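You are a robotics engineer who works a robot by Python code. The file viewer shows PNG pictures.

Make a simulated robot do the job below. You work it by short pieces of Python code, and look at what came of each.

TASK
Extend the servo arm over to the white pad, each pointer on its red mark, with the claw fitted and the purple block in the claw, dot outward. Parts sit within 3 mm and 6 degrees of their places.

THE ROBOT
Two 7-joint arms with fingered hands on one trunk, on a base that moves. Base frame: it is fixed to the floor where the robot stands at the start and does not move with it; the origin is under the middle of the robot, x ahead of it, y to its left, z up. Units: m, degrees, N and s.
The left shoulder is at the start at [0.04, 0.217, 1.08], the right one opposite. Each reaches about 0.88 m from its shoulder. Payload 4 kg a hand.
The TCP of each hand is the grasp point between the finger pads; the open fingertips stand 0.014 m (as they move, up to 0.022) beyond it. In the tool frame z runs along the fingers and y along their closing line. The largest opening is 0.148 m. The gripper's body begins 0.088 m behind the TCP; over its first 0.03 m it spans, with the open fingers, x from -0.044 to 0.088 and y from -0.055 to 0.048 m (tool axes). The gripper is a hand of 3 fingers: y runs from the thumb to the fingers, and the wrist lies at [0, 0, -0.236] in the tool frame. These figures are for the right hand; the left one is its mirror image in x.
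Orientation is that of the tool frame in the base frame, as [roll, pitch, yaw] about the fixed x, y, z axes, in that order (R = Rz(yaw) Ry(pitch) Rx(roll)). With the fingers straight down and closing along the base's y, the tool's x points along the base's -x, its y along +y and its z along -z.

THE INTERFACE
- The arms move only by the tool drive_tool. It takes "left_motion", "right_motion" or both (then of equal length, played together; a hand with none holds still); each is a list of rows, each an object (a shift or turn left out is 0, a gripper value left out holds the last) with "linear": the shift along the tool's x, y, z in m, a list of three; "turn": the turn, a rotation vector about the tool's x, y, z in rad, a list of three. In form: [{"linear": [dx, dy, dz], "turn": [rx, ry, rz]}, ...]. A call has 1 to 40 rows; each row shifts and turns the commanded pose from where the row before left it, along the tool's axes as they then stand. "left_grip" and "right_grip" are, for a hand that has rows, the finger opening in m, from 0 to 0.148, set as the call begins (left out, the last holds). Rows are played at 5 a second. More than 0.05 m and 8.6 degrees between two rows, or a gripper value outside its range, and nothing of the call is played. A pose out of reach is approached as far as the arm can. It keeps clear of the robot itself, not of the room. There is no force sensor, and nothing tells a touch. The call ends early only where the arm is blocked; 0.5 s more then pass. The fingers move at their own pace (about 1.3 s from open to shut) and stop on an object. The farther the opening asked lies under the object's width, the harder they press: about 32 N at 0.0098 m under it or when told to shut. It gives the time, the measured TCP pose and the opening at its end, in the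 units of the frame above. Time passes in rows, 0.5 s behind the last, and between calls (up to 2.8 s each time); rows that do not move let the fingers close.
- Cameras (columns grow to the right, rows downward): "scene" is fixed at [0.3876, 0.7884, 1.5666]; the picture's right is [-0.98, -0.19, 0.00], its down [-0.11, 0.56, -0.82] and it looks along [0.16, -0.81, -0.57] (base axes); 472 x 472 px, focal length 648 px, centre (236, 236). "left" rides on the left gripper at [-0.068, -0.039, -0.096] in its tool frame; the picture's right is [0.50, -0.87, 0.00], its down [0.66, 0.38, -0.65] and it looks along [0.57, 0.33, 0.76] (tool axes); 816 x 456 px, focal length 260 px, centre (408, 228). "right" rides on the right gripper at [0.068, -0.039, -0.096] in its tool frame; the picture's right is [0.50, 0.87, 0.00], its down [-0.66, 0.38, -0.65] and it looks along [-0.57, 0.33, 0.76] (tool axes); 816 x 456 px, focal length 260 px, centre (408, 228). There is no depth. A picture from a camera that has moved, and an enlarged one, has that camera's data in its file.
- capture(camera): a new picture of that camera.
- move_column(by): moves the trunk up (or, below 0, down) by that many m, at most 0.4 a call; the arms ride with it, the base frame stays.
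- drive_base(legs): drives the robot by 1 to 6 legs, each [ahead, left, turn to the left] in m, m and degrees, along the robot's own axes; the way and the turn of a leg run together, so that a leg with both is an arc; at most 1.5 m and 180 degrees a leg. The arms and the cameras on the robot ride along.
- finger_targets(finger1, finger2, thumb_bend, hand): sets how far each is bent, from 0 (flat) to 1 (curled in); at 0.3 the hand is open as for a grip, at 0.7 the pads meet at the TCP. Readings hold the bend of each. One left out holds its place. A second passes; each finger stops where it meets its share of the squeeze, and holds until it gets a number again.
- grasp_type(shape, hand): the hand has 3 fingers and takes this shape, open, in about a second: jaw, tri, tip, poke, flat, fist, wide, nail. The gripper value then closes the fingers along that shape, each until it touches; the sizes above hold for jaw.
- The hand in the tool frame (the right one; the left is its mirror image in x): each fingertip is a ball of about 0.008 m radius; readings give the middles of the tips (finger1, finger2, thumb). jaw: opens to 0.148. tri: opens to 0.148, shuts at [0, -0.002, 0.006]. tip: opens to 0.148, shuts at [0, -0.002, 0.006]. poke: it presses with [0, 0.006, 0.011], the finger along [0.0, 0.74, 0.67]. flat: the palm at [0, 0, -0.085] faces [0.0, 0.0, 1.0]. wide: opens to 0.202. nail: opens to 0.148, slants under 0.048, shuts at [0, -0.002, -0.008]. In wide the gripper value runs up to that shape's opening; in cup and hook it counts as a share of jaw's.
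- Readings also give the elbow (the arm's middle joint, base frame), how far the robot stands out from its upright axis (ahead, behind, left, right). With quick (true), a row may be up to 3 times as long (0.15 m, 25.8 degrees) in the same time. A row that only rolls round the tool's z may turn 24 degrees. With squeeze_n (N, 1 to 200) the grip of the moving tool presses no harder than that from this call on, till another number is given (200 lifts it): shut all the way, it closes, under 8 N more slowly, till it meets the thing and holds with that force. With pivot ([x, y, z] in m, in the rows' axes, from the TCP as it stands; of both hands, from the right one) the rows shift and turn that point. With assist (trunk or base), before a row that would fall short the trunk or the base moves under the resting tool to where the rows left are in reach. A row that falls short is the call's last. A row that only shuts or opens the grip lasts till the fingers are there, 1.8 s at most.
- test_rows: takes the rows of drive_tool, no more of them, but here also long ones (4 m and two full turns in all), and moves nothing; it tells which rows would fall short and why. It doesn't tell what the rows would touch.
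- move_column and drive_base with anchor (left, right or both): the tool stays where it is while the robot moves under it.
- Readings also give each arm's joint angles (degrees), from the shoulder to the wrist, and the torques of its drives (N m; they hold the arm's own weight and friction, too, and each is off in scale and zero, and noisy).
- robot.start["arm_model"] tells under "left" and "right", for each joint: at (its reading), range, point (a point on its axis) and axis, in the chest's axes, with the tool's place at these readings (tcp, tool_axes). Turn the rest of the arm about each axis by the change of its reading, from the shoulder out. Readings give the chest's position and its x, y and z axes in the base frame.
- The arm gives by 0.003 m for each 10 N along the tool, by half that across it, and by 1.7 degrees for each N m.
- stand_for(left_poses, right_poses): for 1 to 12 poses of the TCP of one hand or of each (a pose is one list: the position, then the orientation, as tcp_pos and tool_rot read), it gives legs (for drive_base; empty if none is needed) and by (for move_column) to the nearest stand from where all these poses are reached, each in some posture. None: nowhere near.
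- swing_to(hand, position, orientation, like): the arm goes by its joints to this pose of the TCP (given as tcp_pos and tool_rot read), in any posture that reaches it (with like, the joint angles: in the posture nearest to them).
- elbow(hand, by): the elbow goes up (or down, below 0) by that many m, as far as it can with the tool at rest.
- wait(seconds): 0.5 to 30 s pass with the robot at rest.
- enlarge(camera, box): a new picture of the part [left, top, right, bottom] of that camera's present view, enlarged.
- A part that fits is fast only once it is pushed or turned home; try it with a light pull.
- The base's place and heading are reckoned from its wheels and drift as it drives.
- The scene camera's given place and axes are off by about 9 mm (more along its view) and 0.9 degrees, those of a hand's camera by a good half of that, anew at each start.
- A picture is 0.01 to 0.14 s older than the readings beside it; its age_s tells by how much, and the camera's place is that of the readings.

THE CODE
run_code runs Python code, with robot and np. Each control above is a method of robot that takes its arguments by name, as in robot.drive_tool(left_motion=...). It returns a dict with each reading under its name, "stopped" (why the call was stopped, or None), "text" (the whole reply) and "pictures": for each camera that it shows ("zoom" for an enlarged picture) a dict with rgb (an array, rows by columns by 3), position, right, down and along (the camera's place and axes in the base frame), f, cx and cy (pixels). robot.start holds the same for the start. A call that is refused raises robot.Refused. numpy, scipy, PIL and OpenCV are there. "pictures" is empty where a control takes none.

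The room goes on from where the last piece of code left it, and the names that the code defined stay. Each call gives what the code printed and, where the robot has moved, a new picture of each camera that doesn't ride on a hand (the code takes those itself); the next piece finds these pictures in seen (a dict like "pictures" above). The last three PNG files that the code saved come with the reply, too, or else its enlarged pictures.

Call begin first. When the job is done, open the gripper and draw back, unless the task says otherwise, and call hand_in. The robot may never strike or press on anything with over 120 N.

Request:
begin()

```text
The code runs in /workdir/runs/start0.
time_s: 0.0
left_tcp_pos: [0.4499, -0.0464, 1.0659]
left_tool_rot: [-179.9, -0.1, -179.8]
left_width: 0.1479
left_shape: jaw
left_bend: [0.3, 0.3, 0.3]
left_fingertips: [[-0.0711, 0.0415, 0.0062], [0.0704, 0.0407, 0.0057], [-0.0005, -0.0822, 0.0064]]
left_joint angles: [119.6, 4.9, -91.2, 80.8, -100.9, 118.0, -52.6]
left_joint torques: [14.54, 2.11, 7.96, -1.41, 0.07, -0.26, -0.07]
left_elbow: [0.3599, 0.2156, 1.2607]
right_tcp_pos: [0.3107, -0.3946, 1.037]
right_tool_rot: [179.9, 0.0, -180.0]
right_width: 0.1477
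right_shape: jaw
right_bend: [0.3, 0.3, 0.3]
right_fingertips: [[0.0712, 0.0408, 0.0062], [-0.0712, 0.0401, 0.0057], [-0.0001, -0.0817, 0.0055]]
right_joint angles: [4.1, 126.1, 7.6, 121.7, -82.6, 96.9, 90.4]
right_joint torques: [5.93, 12.35, 4.25, -3.99, -0.08, 0.01, 0.02]
right_elbow: [0.052, -0.508, 1.2978]
trunk travel left (down, up): [-0.25, 0.256]
robot x, y, heading: [-0.0012, 0.004, 0.1]
stands out: [0.545, 0.276, 0.282, 0.593]
chest position: [0.0039, -0.0025, 1.079]
chest axes: [[1.0, 0.0, -0.0035], [0.0, 1.0, 0.0019], [0.0035, -0.0019, 1.0]]
at 0 s; pictures: scene
```

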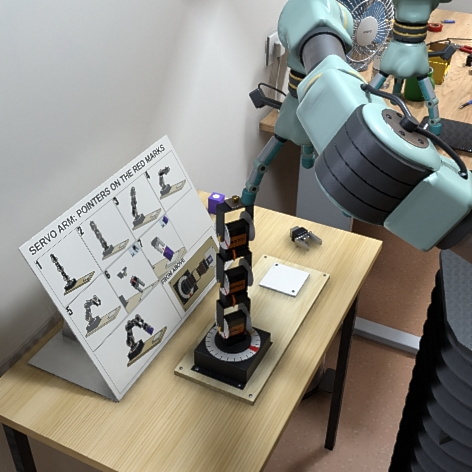

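```python
from PIL import Image
import cv2, json
print(robot.start.keys())
print(robot.start['arm_model'])
def save(p,name,scale=1):
    im=Image.fromarray(np.asarray(p['rgb']).astype(np.uint8))
    if scale!=1: im=im.resize((int(im.width*scale),int(im.height*scale)),Image.LANCZOS)
    im.save(name)
z=robot.enlarge(camera='scene',box=[10,130,240,400])
print(z['text'])
p=z['pictures']['zoom']; print({k:v for k,v in p.items() if k!='rgb'}, p['rgb'].shape)
save(p,'z1.png',2)
l=robot.capture(camera='left');r=robot.capture(camera='right')
save(l['pictures']['left'],'l.png');save(r['pictures']['right'],'r.png')
```

```text
dict_keys(['stopped', 'text', 'time_s', 'left_tcp_pos', 'left_tool_rot', 'left_width', 'left_shape', 'left_bend', 'left_fingertips', 'left_joint angles', 'left_joint torques', 'left_elbow', 'right_tcp_pos', 'right_tool_rot', 'right_width', 'right_shape', 'right_bend', 'right_fingertips', 'right_joint angles', 'right_joint torques', 'right_elbow', 'trunk travel left (down, up)', 'robot x, y, heading', 'stands out', 'chest position', 'chest axes', 'pictures', 'arm_model'])
{'left': {'at': [119.57, 4.93, -91.16, 80.77, -100.92, 117.97, -52.63], 'range': [[-66.0, 170.0], [-23.0, 147.0], [-147.0, 147.0], [2.0, 144.0], [-164.0, 164.0], [-164.0, 164.0], [-172.0, 172.0]], 'point': [[0.0362, 0.1485, 0.0007], [0.0362, 0.2186, 0.0005], [0.131, 0.2281, 0.0547], [0.3547, 0.2204, 0.182], [0.3997, 0.1417, 0.2059], [0.4416, -0.0414, 0.2259], [0.4419, -0.0416, 0.1709]], 'axis': [[0.0, -1.0, 0.0019], [-0.4965, 0.0017, 0.868], [-0.8648, -0.0869, -0.4945], [0.4949, 0.0185, -0.8688], [-0.2223, 0.9692, -0.106], [0.5219, 0.6905, 0.5008], [-0.0055, 0.0033, 1.0]], 'slides': [False, False, False, False, False, False, False], 'tcp': [0.4429, -0.0422, -0.0097], 'tool_axes': [[-1.0, -0.0013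, -0.0055], [-0.0013, 1.0, -0.0033], [0.0055, -0.0033, -1.0]]}, 'right': {'at': [4.14, 126.15, 7.57, 121.69, -82.56, 96.89, 90.39], 'range': [[-66.0, 170.0], [-23.0, 147.0], [-147.0, 147.0], [2.0, 144.0], [-164.0, 164.0], [-164.0, 164.0], [-172.0, 172.0]], 'point': [[0.0362, -0.1444, 0.0012], [0.0362, -0.2145, 0.0014], [0.0314, -0.3029, 0.066], [0.0494, -0.5067, 0.2222], [0.14, -0.4825, 0.2262], [0.302, -0.3899, 0.1968], [0.3023, -0.3901, 0.1418]], 'axis': [[0.0, -1.0, 0.0019], [-0.9971, -0.0001, -0.0756], [-0.0446, -0.8064, 0.5897], [-0.1918, 0.5862, 0.7871], [0.8576, 0.49, -0.156], [-0.0022, 0.8648, -0.5022], [0.0063, -0.0023, -1.0]], 'slides': [False, False, False, False, False, False, False], 'tcp': [0.3035, -0.3905, -0.0389], 'tool_axes': [[-1.0, 0.0005, -0.0063], [0.0005, 1.0, -0.0023], [0.0063, -0.0023, -1.0]]}}
1.75 times; it has an f, cx and cy of its own
{'position': array([0.3876, 0.7884, 1.5666]), 'right': array([-0.9809, -0.1947,  0.    ]), 'down': array([-0.1108,  0.5583, -0.8222]), 'along': array([ 0.1601, -0.8065, -0.5692]), 'f': 1133.5, 'cx': 412.6, 'cy': 185.3, 'age_s': 0.11} (472, 472, 3)
at 0 s; pictures: z1.png, l.png, r.png
```

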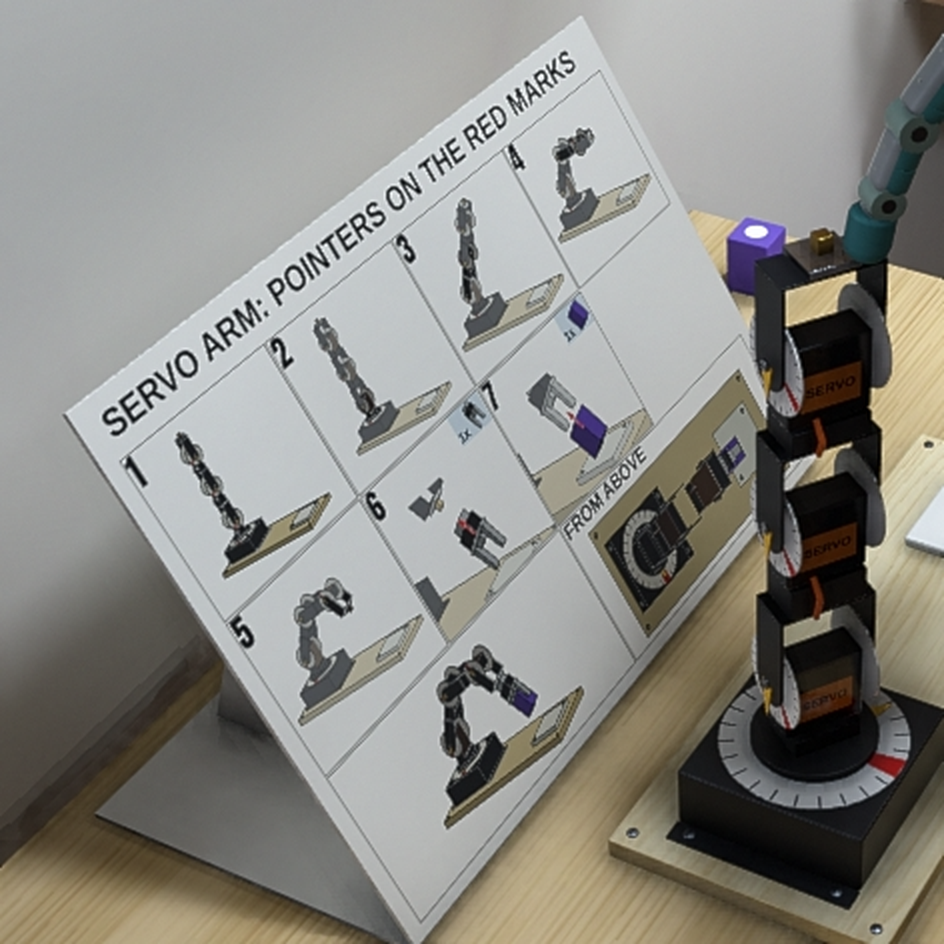

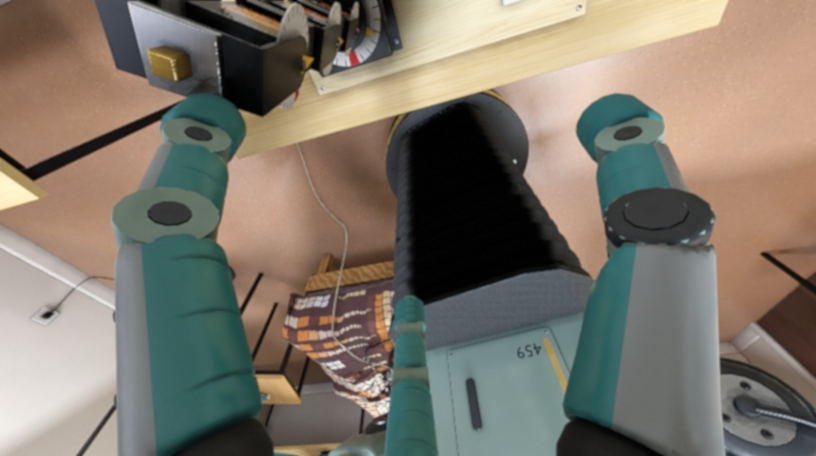

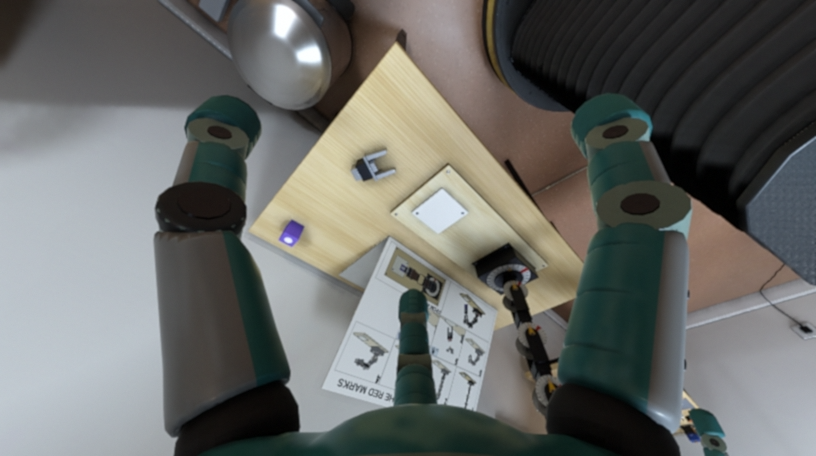

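```python
def zoom(cam,box,name,scale=2):
    z=robot.enlarge(camera=cam,box=box); p=z['pictures']['zoom']; save(p,name,scale); return p
zoom('scene',[40,215,140,315],'z1.png')
zoom('scene',[105,160,205,260],'z2.png')
zoom('scene',[110,260,220,370],'z3.png')
```

```text
at 0 s; pictures: z1.png, z2.png, z3.png
```

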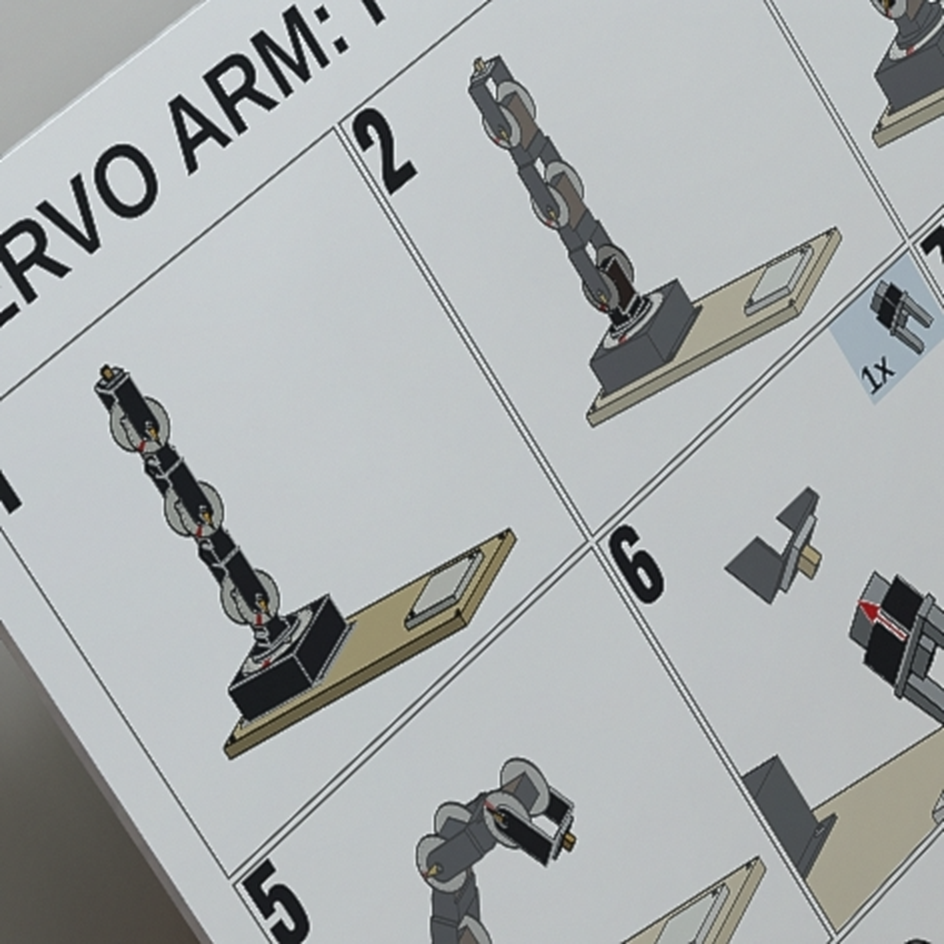

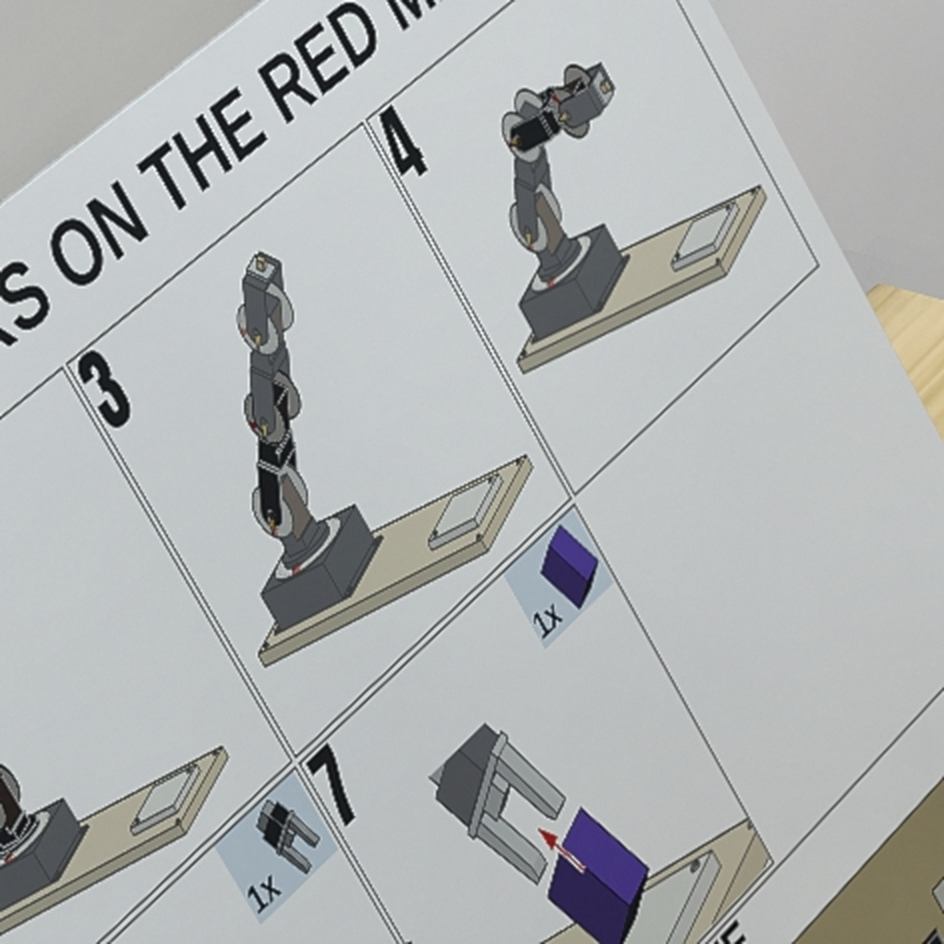

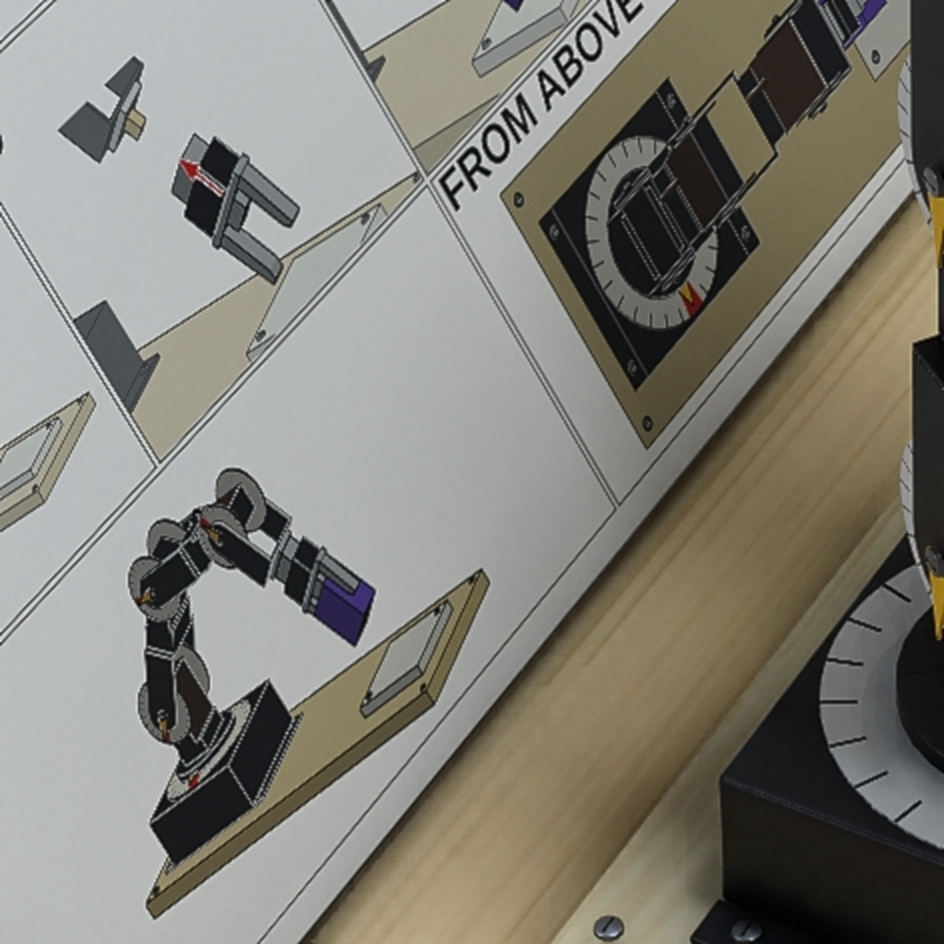

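```python
zoom('scene',[195,185,275,265],'z1.png')
zoom('scene',[185,290,285,390],'z2.png')
zoom('scene',[250,215,330,295],'z3.png')
```

```text
at 0 s; pictures: z1.png, z2.png, z3.png
```

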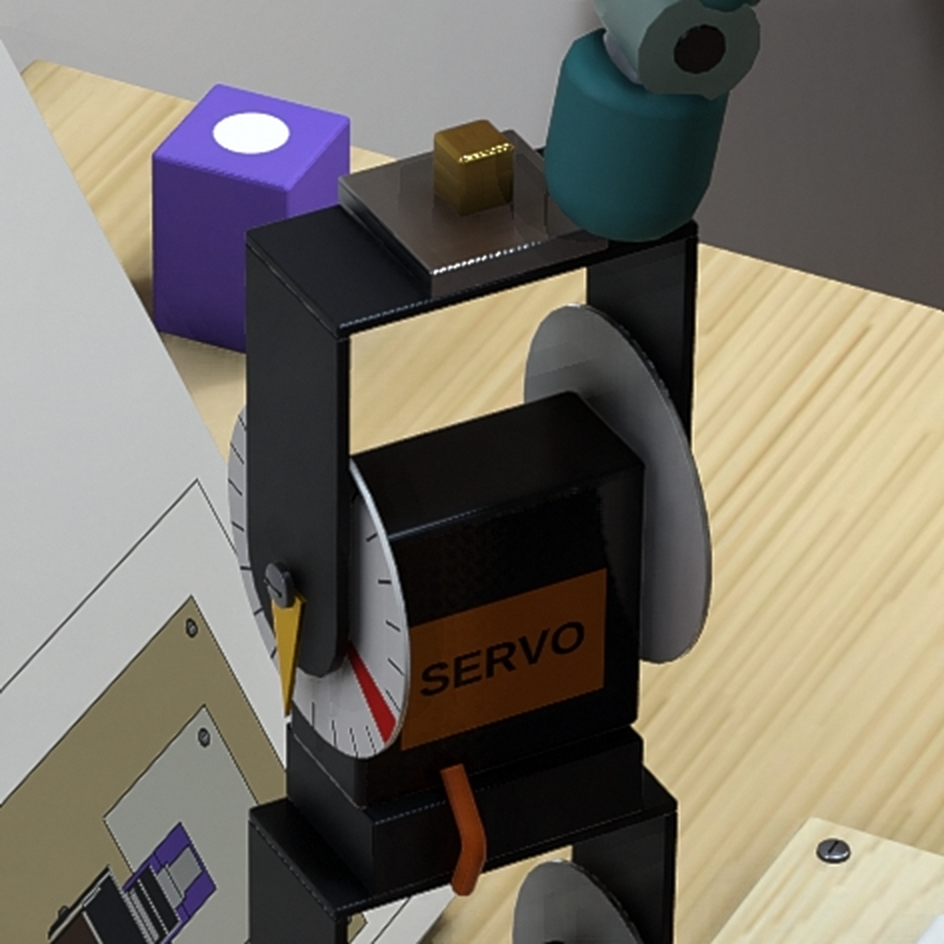

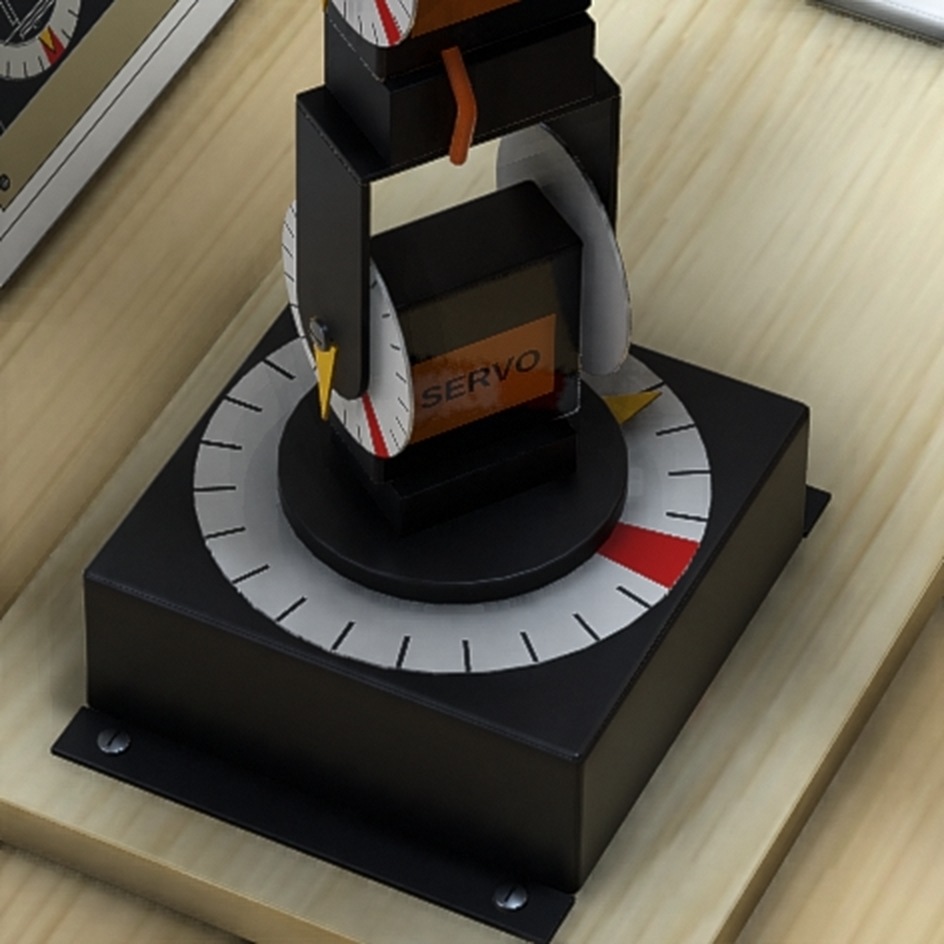

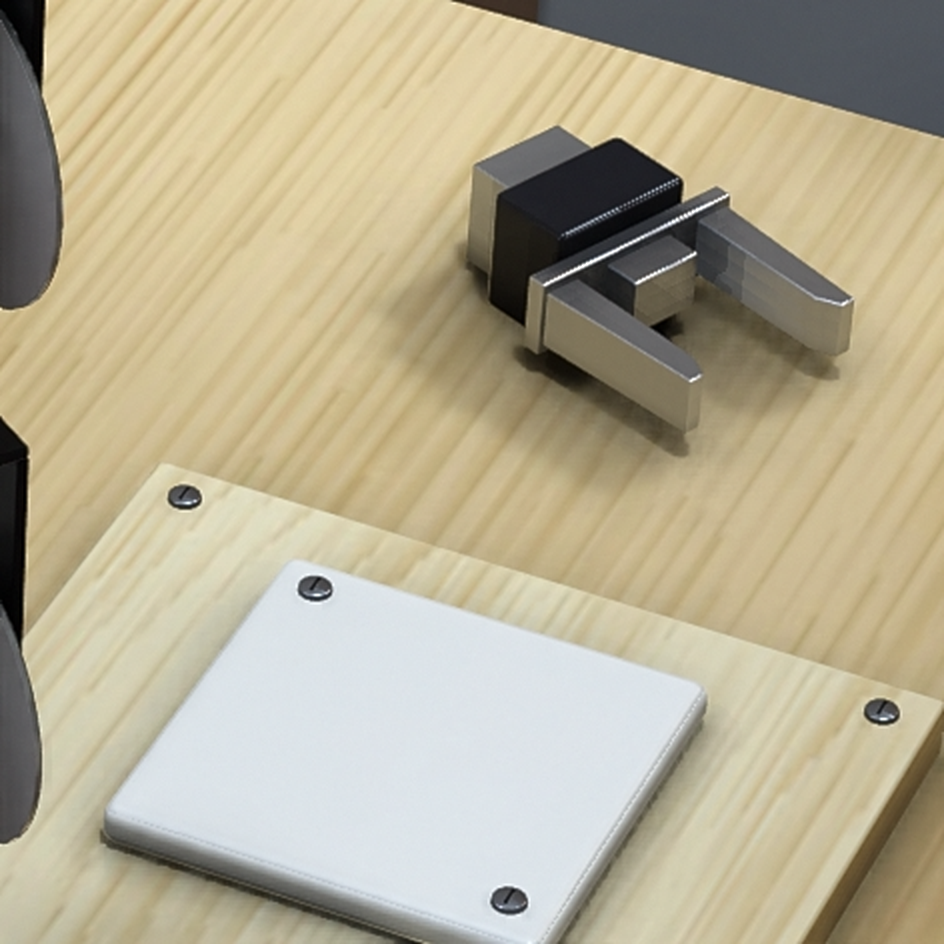

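```python
from scipy.spatial.transform import Rotation as Rot
from scipy.optimize import least_squares
np.set_printoptions(precision=4,suppress=True,linewidth=150)
def zoom(cam,box,name=None,scale=2):
    z=robot.enlarge(camera=cam,box=[int(b) for b in box]); p=dict(z['pictures']['zoom']); p['scale']=scale; p['cam']=cam
    if name: save(p,name,scale)
    return p
def ray(p,u,v):
    s=p.get('scale',1); u=u/s; v=v/s
    d=np.array(p['along'])+np.array(p['right'])*(u-p['cx'])/p['f']+np.array(p['down'])*(v-p['cy'])/p['f']
    return np.array(p['position']),d/np.linalg.norm(d)
def proj(p,X):
    X=np.asarray(X)-p['position']; s=p.get('scale',1)
    z=X@p['along']
    return np.stack([(p['cx']+p['f']*(X@p['right'])/z)*s,(p['cy']+p['f']*(X@p['down'])/z)*s],-1)
def tri(*obs):
    A=np.zeros((3,3));b=np.zeros(3);R=[]
    for p,u,v in obs:
        o,d=ray(p,u,v);M=np.eye(3)-np.outer(d,d);A+=M;b+=M@o;R.append((o,M))
    X=np.linalg.solve(A,b)
    return X,np.array([np.linalg.norm(M@(X-o)) for o,M in R])
def onz(p,u,v,z):
    o,d=ray(p,u,v); return o+d*(z-o[2])/d[2]
S1=zoom('scene',[195,185,275,265]);S2=zoom('scene',[185,290,285,390]);S3=zoom('scene',[250,215,330,295])
R1=zoom('right',[330,130,490,250],'z1.png',1.5)
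R2=zoom('right',[440,230,600,420],'z2.png',1.5)
L1=zoom('left',[90,0,420,150],'z3.png',1.5)
for p in (R1,R2,L1,S1): print(p['rgb'].shape,p['f'],p['cx'],p['cy'],p['position'])
```

```text
(456, 816, 3) 987.9 400.4 372.4 [ 0.243  -0.4341  1.133 ]
(456, 816, 3) 623.9 139.2 -4.8 [ 0.243  -0.4341  1.133 ]
(456, 816, 3) 642.8 786.3 563.8 [ 0.5164 -0.0856  1.1625]
(472, 472, 3) 3825.6 241.9 300.9 [0.3876 0.7884 1.5666]
at 0 s; pictures: z1.png, z2.png, z3.png
```

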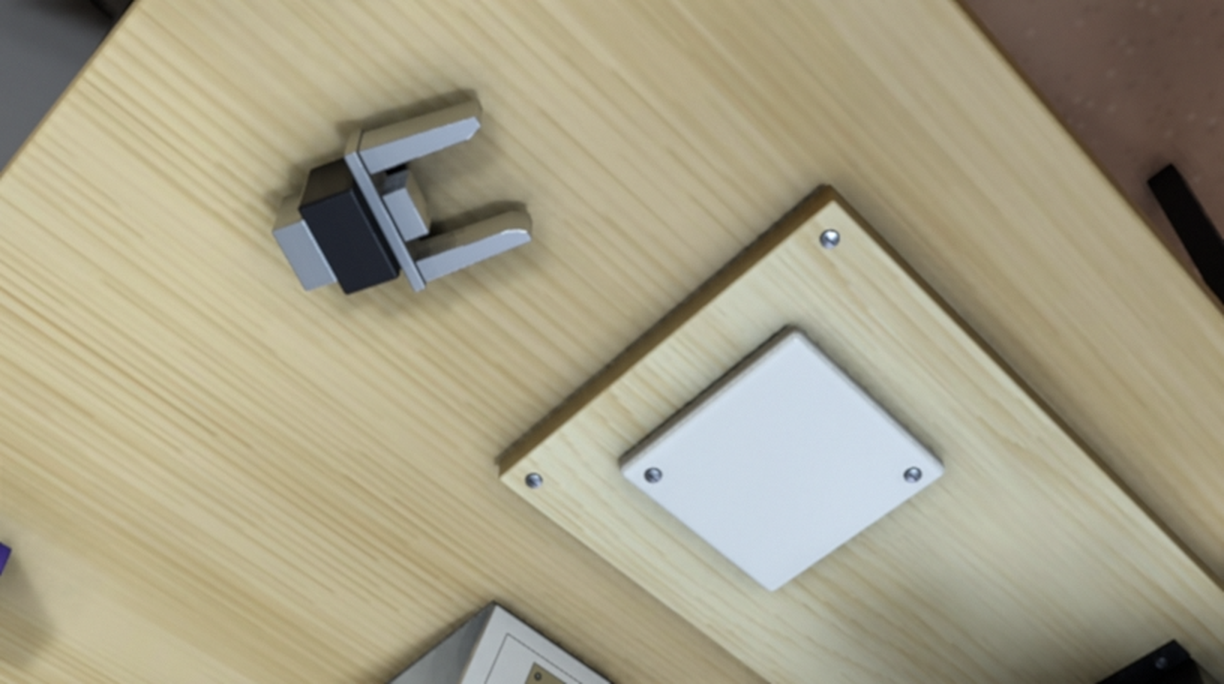

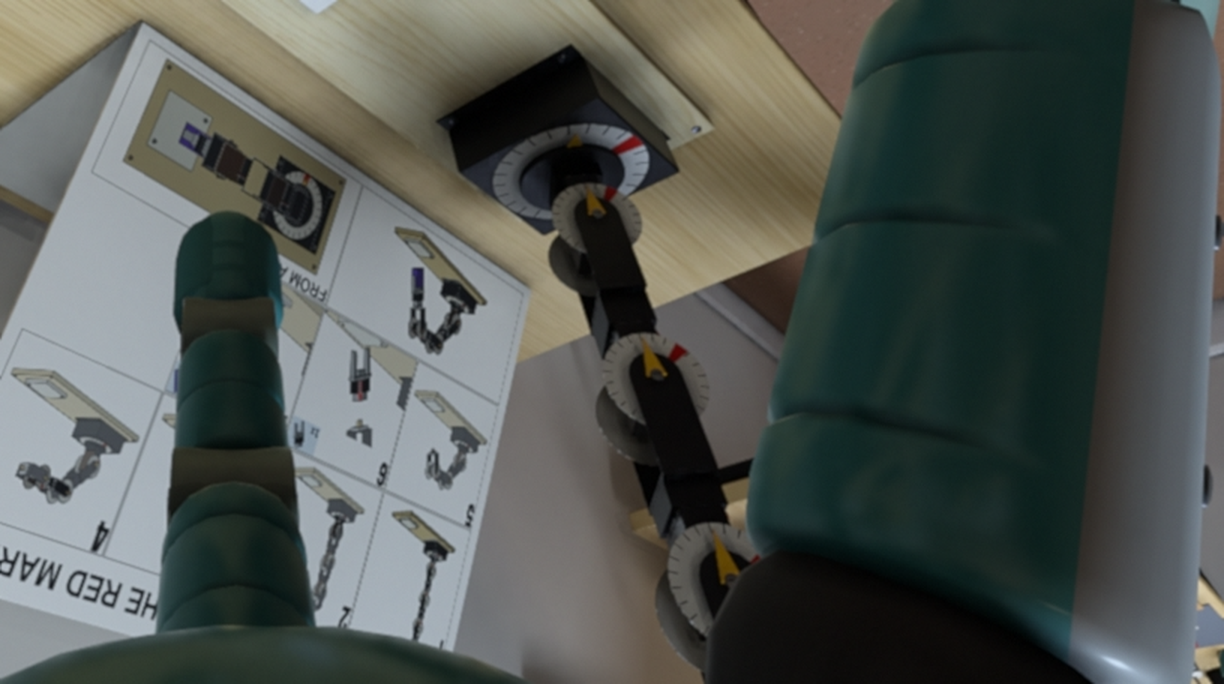

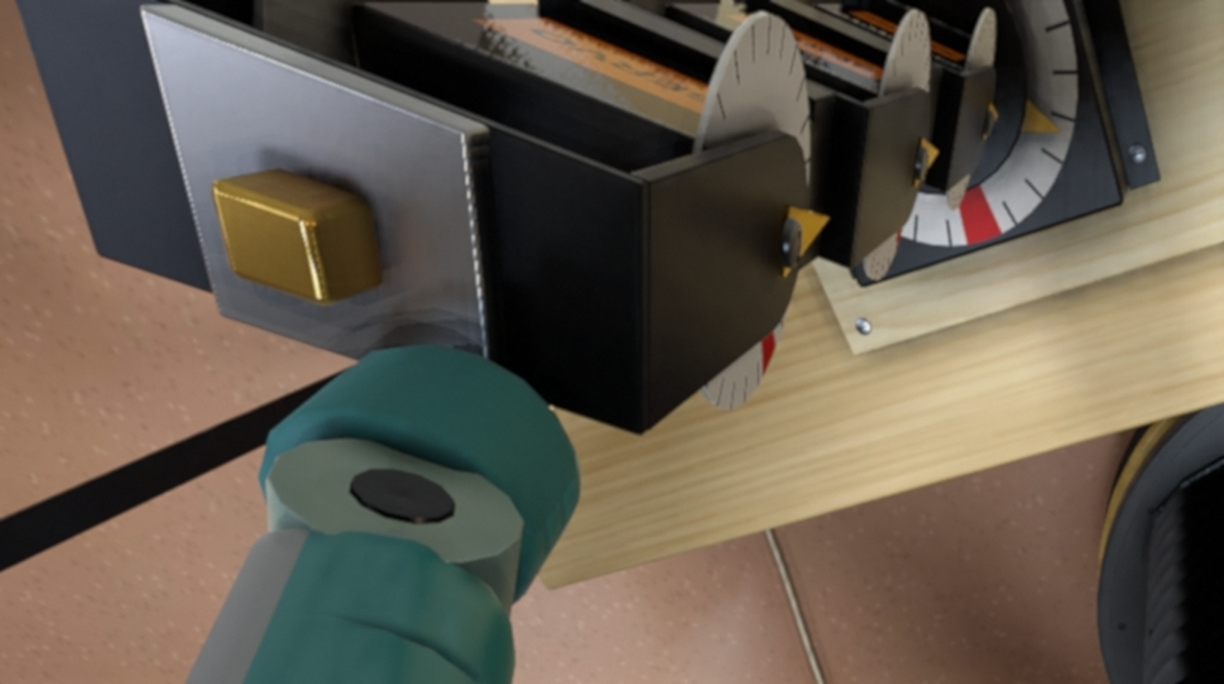

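```python
print('plate screw far(+x)',tri((S3,185,496),(R1,534,480)))
print('plate screw near',tri((S3,881,712),(R1,829,238)))
print('pad screw far',tri((S3,315,587),(R1,653,475)))
print('pad screw near',tri((S3,508,899),(R1,912,475)))
print('peg top',tri((S1,473,138),(L1,268,240)))
print('base ptr tip',tri((S2,661,391),(L1,1057,129),(R2,574,133)))
print('claw tip a',tri((S3,697,378),(R1,530,236)))
print('claw tip b',tri((S3,848,298),(R1,478,124)))
print('plate screw 3',tri((L1,863,326),(R2,696,129)))
print('wrist screw R',tri((L1,790,244),(R2,730,578)))
print('elbow screw R',tri((L1,920,168),(R2,656,374)))
print('shoulder screw R',tri((L1,989,122),(R2,597,212)))
```

```text
plate screw far(+x) (array([ 0.5307, -0.3028,  0.7427]), array([0.0122, 0.0122]))
plate screw near (array([ 0.4042, -0.27  ,  0.7426]), array([0.0095, 0.0095]))
pad screw far (array([ 0.5032, -0.2723,  0.7502]), array([0.0115, 0.0115]))
pad screw near (array([ 0.4601, -0.1978,  0.7489]), array([0.0104, 0.0104]))
peg top (array([ 0.5448, -0.013 ,  1.0703]), array([0.0033, 0.0033]))
base ptr tip (array([ 0.5102, -0.039 ,  0.7765]), array([0.0101, 0.0021, 0.0106]))
claw tip a (array([ 0.4446, -0.3489,  0.7509]), array([0.0105, 0.0105]))
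claw tip b (array([ 0.4202, -0.3777,  0.7529]), array([0.0099, 0.0099]))
plate screw 3 (array([0.4936, 0.0779, 0.7244]), array([0.0036, 0.0036]))
wrist screw R (array([ 0.5211, -0.0209,  0.9952]), array([0.002, 0.002]))
elbow screw R (array([ 0.52  , -0.0219,  0.9063]), array([0.0027, 0.0027]))
shoulder screw R (array([ 0.5197, -0.0227,  0.8109]), array([0.0039, 0.0039]))
at 0 s; pictures: none, as the robot has not moved
```

```python
ST={'r':robot.start}
def upd(r):
    ST['r']=r
    if r.get('stopped'): print('STOPPED:',r['stopped'])
    return r
def pose(h,r=None):
    r=r or ST['r']
    return np.array(r[h+'_tcp_pos'],float),Rot.from_euler('xyz',r[h+'_tool_rot'],degrees=True).as_matrix()
def rows_path(p0,R0,path):
    rows=[]
    for p,R in path:
        rows.append({'linear':[float(a) for a in R0.T@(p-p0)],'turn':[float(a) for a in Rot.from_matrix(R0.T@R).as_rotvec()]})
        p0,R0=p,R
    return rows
def interp(p0,R0,p1,R1,step=0.03,astep=7,n=None):
    rv=Rot.from_matrix(R0.T@R1).as_rotvec()
    if n is None: n=max(1,int(np.ceil(max(np.linalg.norm(p1-p0)/step,np.degrees(np.linalg.norm(rv))/astep))))
    return [(p0+(p1-p0)*i/n,R0@Rot.from_rotvec(rv*i/n).as_matrix()) for i in range(1,n+1)]
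def play(h,rows,**kw):
    r=None
    for i in range(0,len(rows),40):
        r=upd(robot.drive_tool(**{h+'_motion':rows[i:i+40]},**kw))
        if r.get('stopped'): break
    return r
def goto(h,p=None,R=None,step=0.03,astep=7,grip=None,**kw):
    p0,R0=pose(h); p=p0 if p is None else np.array(p,float); R=R0 if R is None else R
    rows=rows_path(p0,R0,interp(p0,R0,p,R,step,astep))
    if grip is not None: kw[h+'_grip']=grip
    r=play(h,rows,**kw)
    p1,R1=pose(h)
    print(h,'at',p1,'err mm',(p1-p)*1000,'deg',np.degrees(Rot.from_matrix(R1@R.T).as_rotvec()).round(2),'w',r[h+'_width'])
    return r
def test(h,p,R,p0=None,R0=None):
    if p0 is None: p0,R0=pose(h)
    rows=rows_path(p0,R0,interp(p0,R0,np.array(p,float),R,0.04,8))
    return robot.test_rows(**{h+'_motion':rows[:40]})['text']
p,R=pose('left')
r=goto('left',p+[0,0,0.10],step=0.02)
print(r['text']); print(r['pictures'].keys())
c=robot.capture(camera='left'); print(c['text']); print(c.keys()); print({k:v for k,v in c['pictures']['left'].items() if k!='rgb'})
save(c['pictures']['left'],'l.png',1.5)
```

```text
left at [ 0.4474 -0.0463  1.1651] err mm [-2.5  0.1 -0.8] deg [ 0.1  0.  -0.1] w 0.1479
time_s: 2.5
left_tcp_pos: [0.4474, -0.0463, 1.1651]
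left_tool_rot: [180.0, -0.1, -179.9]
left_width: 0.1479
left_shape: jaw
left_bend: [0.3, 0.3, 0.3]
left_fingertips: [[-0.0711, 0.0415, 0.0062], [0.0704, 0.0407, 0.0057], [-0.0005, -0.0822, 0.0064]]
left_joint angles: [131.6, 0.7, -95.5, 64.2, -97.1, 129.9, -70.6]
left_joint torques: [13.31, 3.72, 6.39, -1.8, 0.0, -0.29, -0.02]
left_elbow: [0.316, 0.1902, 1.3219]
right_tcp_pos: [0.3107, -0.3949, 1.0365]
right_tool_rot: [179.9, -0.1, -180.0]
right_width: 0.1477
right_shape: jaw
right_bend: [0.3, 0.3, 0.3]
right_fingertips: [[0.0712, 0.0408, 0.0062], [-0.0712, 0.0401, 0.0057], [-0.0001, -0.0817, 0.0055]]
right_joint angles: [4.1, 126.1, 7.5, 121.6, -82.6, 96.9, 90.3]
right_joint torques: [5.9, 12.12, 4.27, -3.99, -0.07, 0.01, 0.03]
right_elbow: [0.0529, -0.5083, 1.3002]
left joints allow a turn about the tool's z of: [100.0, -260.0]
trunk travel left (down, up): [-0.25, 0.256]
robot x, y, heading: [-0.0012, 0.004, 0.1]
stands out: [0.542, 0.276, 0.276, 0.593]
chest position: [0.0037, -0.0025, 1.079]
chest axes: [[1.0, 0.0, -0.0033], [0.0, 1.0, 0.0019], [0.0033, -0.0019, 1.0]]
dict_keys([])
taken
dict_keys(['stopped', 'text', 'taken', 'pictures'])
{'position': array([ 0.5139, -0.0849,  1.2623]), 'right': array([-0.4987, -0.8668,  0.001 ]), 'down': array([-0.6543,  0.3772,  0.6554]), 'along': array([-0.5685,  0.3262, -0.7553]), 'f': 260.0, 'cx': 408.0, 'cy': 228.0, 'age_s': 0.119}
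at 2 s; pictures: scene, l.png
```

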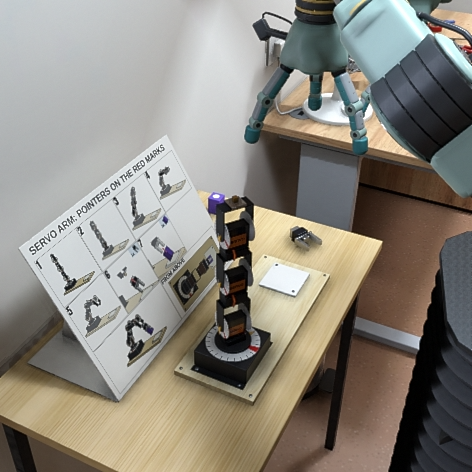

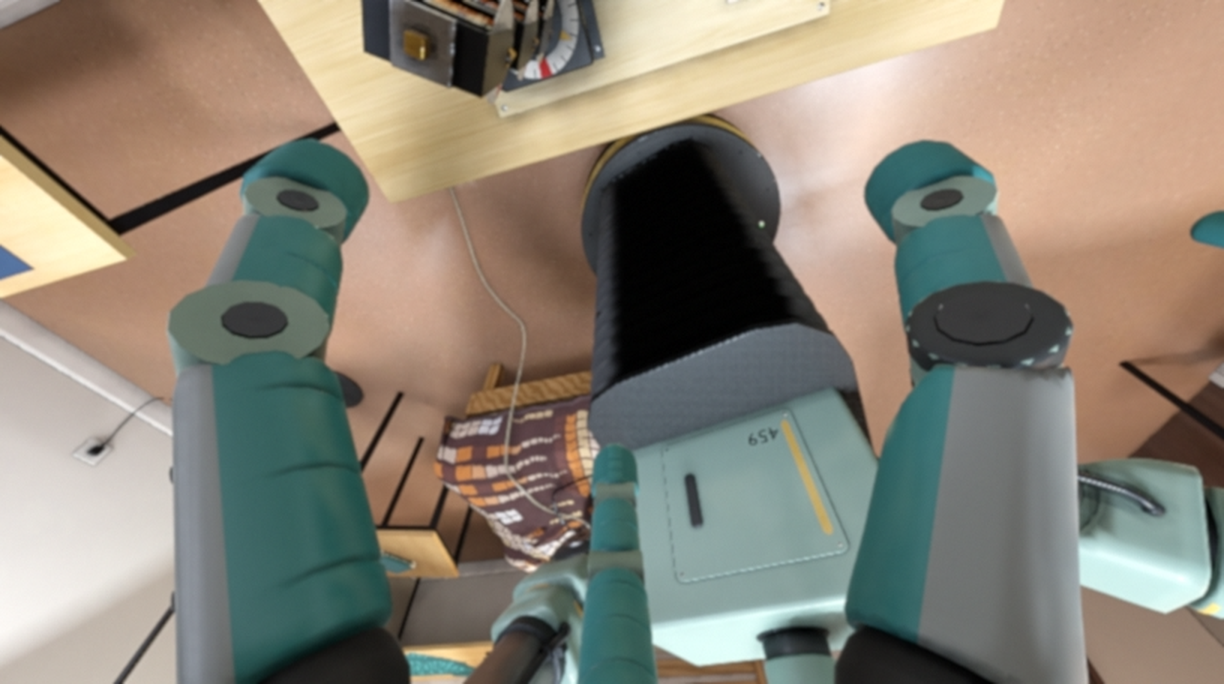

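```python
import time
# nominal camera mounts in the tool frame
def cam_mount(h):
    c=robot.capture(camera=h)['pictures'][h]; p,R=pose(h)
    return R.T@(c['position']-p), R.T@np.stack([c['right'],c['down'],c['along']],1)
MOUNT={h:cam_mount(h) for h in('left','right')}
print(MOUNT)
LM={'ps_far_pad':[0.53,-0.30,0.735],'ps_near_pad':[0.405,-0.27,0.735],'pad_far':[0.503,-0.272,0.742],'pad_near':[0.46,-0.198,0.742]}
t=time.time()
c=robot.capture(camera='right')['pictures']['right']
ims=[]
for k,(u,v) in {'a':(534,480),'b':(829,238),'c':(653,475),'d':(912,475)}.items():
    o,d=ray(R1,u,v); uv=proj(c,o+d*0.4)
    z=zoom('right',[uv[0]-20,uv[1]-20,uv[0]+20,uv[1]+20],scale=1); print(z['rgb'].shape,z['f'],z['cx'],z['cy'])
    ims.append(z['rgb'])
print(time.time()-t)
Image.fromarray(np.vstack([np.hstack(ims[:2]),np.hstack(ims[2:])])).save('z1.png')
zoom('right',[250,195,330,265],'z2.png',1.5);
```

```text
{'left': (array([-0.0663, -0.0387, -0.0973]), array([[ 0.5002,  0.6548,  0.5666],
       [-0.8659,  0.3783,  0.3272],
       [-0.0001, -0.6543,  0.7563]])), 'right': (array([ 0.0678, -0.0393, -0.096 ]), array([[ 0.4996, -0.6549, -0.567 ],
       [ 0.8662,  0.3782,  0.3265],
       [ 0.0006, -0.6543,  0.7562]]))}
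(456, 816, 3) 2963.6 544.8 387.6
(456, 816, 3) 2963.6 -48.0 866.4
(456, 816, 3) 2963.6 305.4 399.0
(456, 816, 3) 2963.6 -207.6 399.0
3.8290138244628906
at 2 s; pictures: z1.png, z2.png
```

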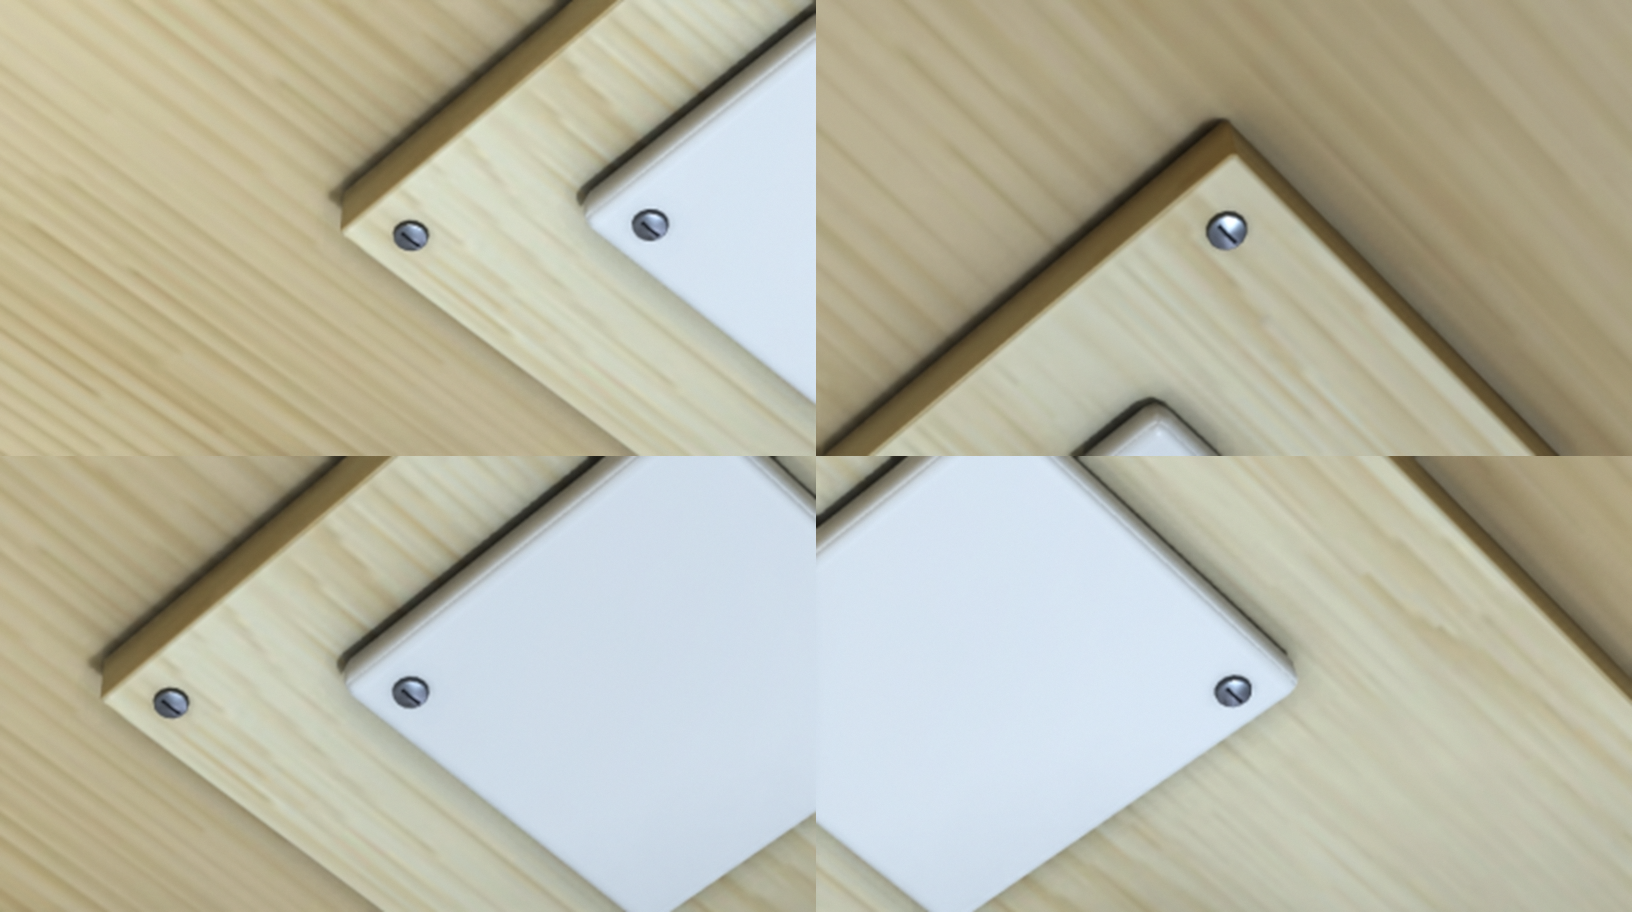

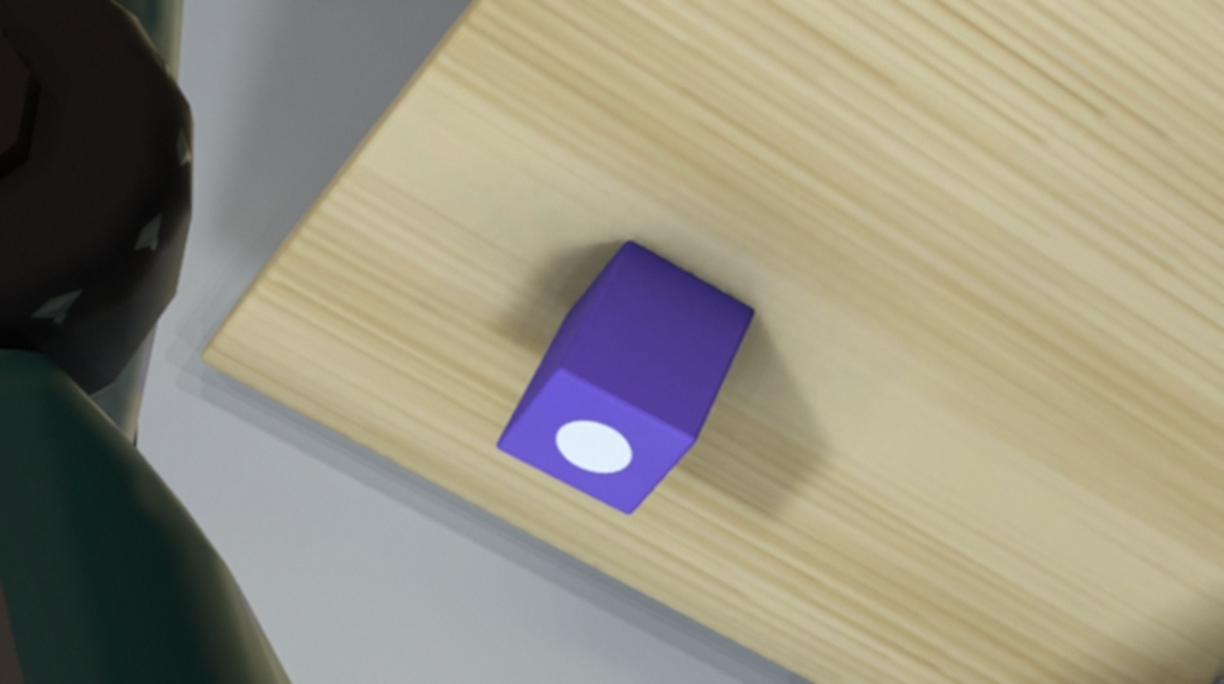

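```python
VIEWS=[]  # dict(cam,pos,Rc,tcp,Rt,obs{name:(xn,yn)})
def camR(p): return np.stack([p['right'],p['down'],p['along']],1)
CORR={}
def corrected(p,cam=None):
    cam=cam or p['cam']
    if cam not in CORR: return p
    q=dict(p); x=CORR[cam]; Rc=camR(p)
    q['position']=np.array(p['position'])+Rc@x[:3]; R2=Rc@Rot.from_rotvec(x[3:6]).as_matrix()
    q['right'],q['down'],q['along']=R2.T
    return q
def blob(z,uv,rad,kind='screw',maxd=150):
    im=z['rgb'].astype(np.uint8); g=cv2.GaussianBlur(im[...,0],(0,0),1.0)
    k=int(rad*2.6)|1
    ker=cv2.getStructuringElement(cv2.MORPH_ELLIPSE,(k,k))
    if kind=='screw':
        bg=cv2.morphologyEx(g,cv2.MORPH_CLOSE,ker); m=(g<0.68*bg)
    else:
        g=cv2.GaussianBlur(im[...,1],(0,0),1.0)
        bg=cv2.morphologyEx(g,cv2.MORPH_OPEN,ker); m=(g.astype(int)-bg>60)
    n,lab,st,ce=cv2.connectedComponentsWithStats(m.astype(np.uint8))
    best=None
    for i in range(1,n):
        if st[i,4]<0.25*rad*rad: continue
        pts=np.argwhere(lab==i)[:,::-1].astype(np.int32); hull=cv2.convexHull(pts); A=cv2.contourArea(hull)
        if not(0.9*rad*rad<A<6*rad*rad) or len(hull)<6: continue
        e=cv2.fitEllipse(hull); 
        if abs(A/(np.pi*e[1][0]*e[1][1]/4)-1)>0.1 or min(e[1])<0.3*max(e[1]): continue
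        M=cv2.moments(hull); c=np.array([M['m10'],M['m01']])/M['m00']+0.5
        d=np.linalg.norm(c-uv)
        if d<maxd and(best is None or d<best[0]): best=(d,c)
    return None if best is None else best[1]
def observe(cam,names=None,maxd=150,half=22):
    c=dict(robot.capture(camera=cam)['pictures'][cam]); c['cam']=cam; cc=corrected(c)
    H,W=c['rgb'].shape[:2]; obs={}; crops=[]
    for k in names or LM:
        X=np.array(LM[k]); 
        if (X-cc['position'])@cc['along']<0.05: continue
        uv=proj(cc,X)
        if not(4<uv[0]<W-4 and 4<uv[1]<H-4): continue
        hh=half if cam!='scene' else 30
        u0=np.clip(uv[0],hh,W-hh);v0=np.clip(uv[1],hh,H-hh)
        z=zoom(cam,[u0-hh,v0-hh,u0+hh,v0+hh],scale=1); zc=corrected(z)
        uz=proj(zc,X); r0=0.007 if k=='dot' else 0.003
        rad=r0*z['f']/((X-zc['position'])@zc['along'])
        b=blob(z,uz,rad,'dot' if k=='dot' else 'screw',maxd)
        im=z['rgb'].astype(np.uint8).copy(); cv2.drawMarker(im,tuple(int(a) for a in uz),(255,0,0),cv2.MARKER_CROSS,9,1)
        ctr=uz
        if b is not None:
            obs[k]=((b[0]-z['cx'])/z['f'],(b[1]-z['cy'])/z['f']); cv2.circle(im,tuple(int(a) for a in b),int(rad*1.6),(0,255,0),1); ctr=b
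        crops.append(cv2.getRectSubPix(im,(140,140),(float(ctr[0]),float(ctr[1]))))
    v=dict(cam=cam,pos=np.array(c['position']),Rc=camR(c),obs=obs,rgb=c['rgb'])
    if cam!='scene': v['tcp'],v['Rt']=pose(cam)
    VIEWS.append(v)
    while len(crops)<7: crops.append(np.zeros((140,140,3),np.uint8))
    return np.hstack(crops)
ZP=0.735
LM={'ps_far_pad':onz(R1,534,480,ZP),'ps_near_pad':onz(R1,829,238,ZP),'pad_far':onz(R1,653,475,ZP+.006),'pad_near':onz(R1,912,475,ZP+.006),'ps_near_base':onz(R2,696,129,ZP)}
RB=zoom('right',[250,195,330,265],scale=1.5); LM['dot']=onz(RB,594,446,0.765)
LM['ps_far_base']=LM['ps_near_base']+LM['ps_far_pad']-LM['ps_near_pad']
print(LM)
def Rdown(yaw=0,tx=0,ty=0):
    # fingers down, turned by yaw about base z, then tilted about base x, y
    return Rot.from_euler('xyz',[tx,ty,0],degrees=True).as_matrix()@Rot.from_euler('z',yaw,degrees=True).as_matrix()@np.diag([-1.,1,-1])
strips=[observe('right')]
goto('right',[0.31,-0.39,0.95],Rdown(0)); strips.append(observe('right'))
goto('right',[0.36,-0.28,0.95],Rdown(-30)); strips.append(observe('right'))
Image.fromarray(np.vstack(strips)).save('z1.png'); save(VIEWS[-1],'r.png',1.5)
```

```text
{'ps_far_pad': array([ 0.5218, -0.2991,  0.735 ]), 'ps_near_pad': array([ 0.3971, -0.2661,  0.735 ]), 'pad_far': array([ 0.4959, -0.2678,  0.741 ]), 'pad_near': array([ 0.4528, -0.1929,  0.741 ]), 'ps_near_base': array([0.4849, 0.0677, 0.735 ]), 'dot': array([ 0.6624, -0.4613,  0.765 ]), 'ps_far_base': array([0.6096, 0.0346, 0.735 ])}
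right at [ 0.3094 -0.3875  0.9525] err mm [-0.6  2.5  2.5] deg [ 0.1  0.1 -0. ] w 0.1477
right at [ 0.3586 -0.2825  0.9487] err mm [-1.4 -2.5 -1.3] deg [-0.45  0.03 -0.1 ] w 0.1477
at 6 s; pictures: scene, z1.png, r.png
```

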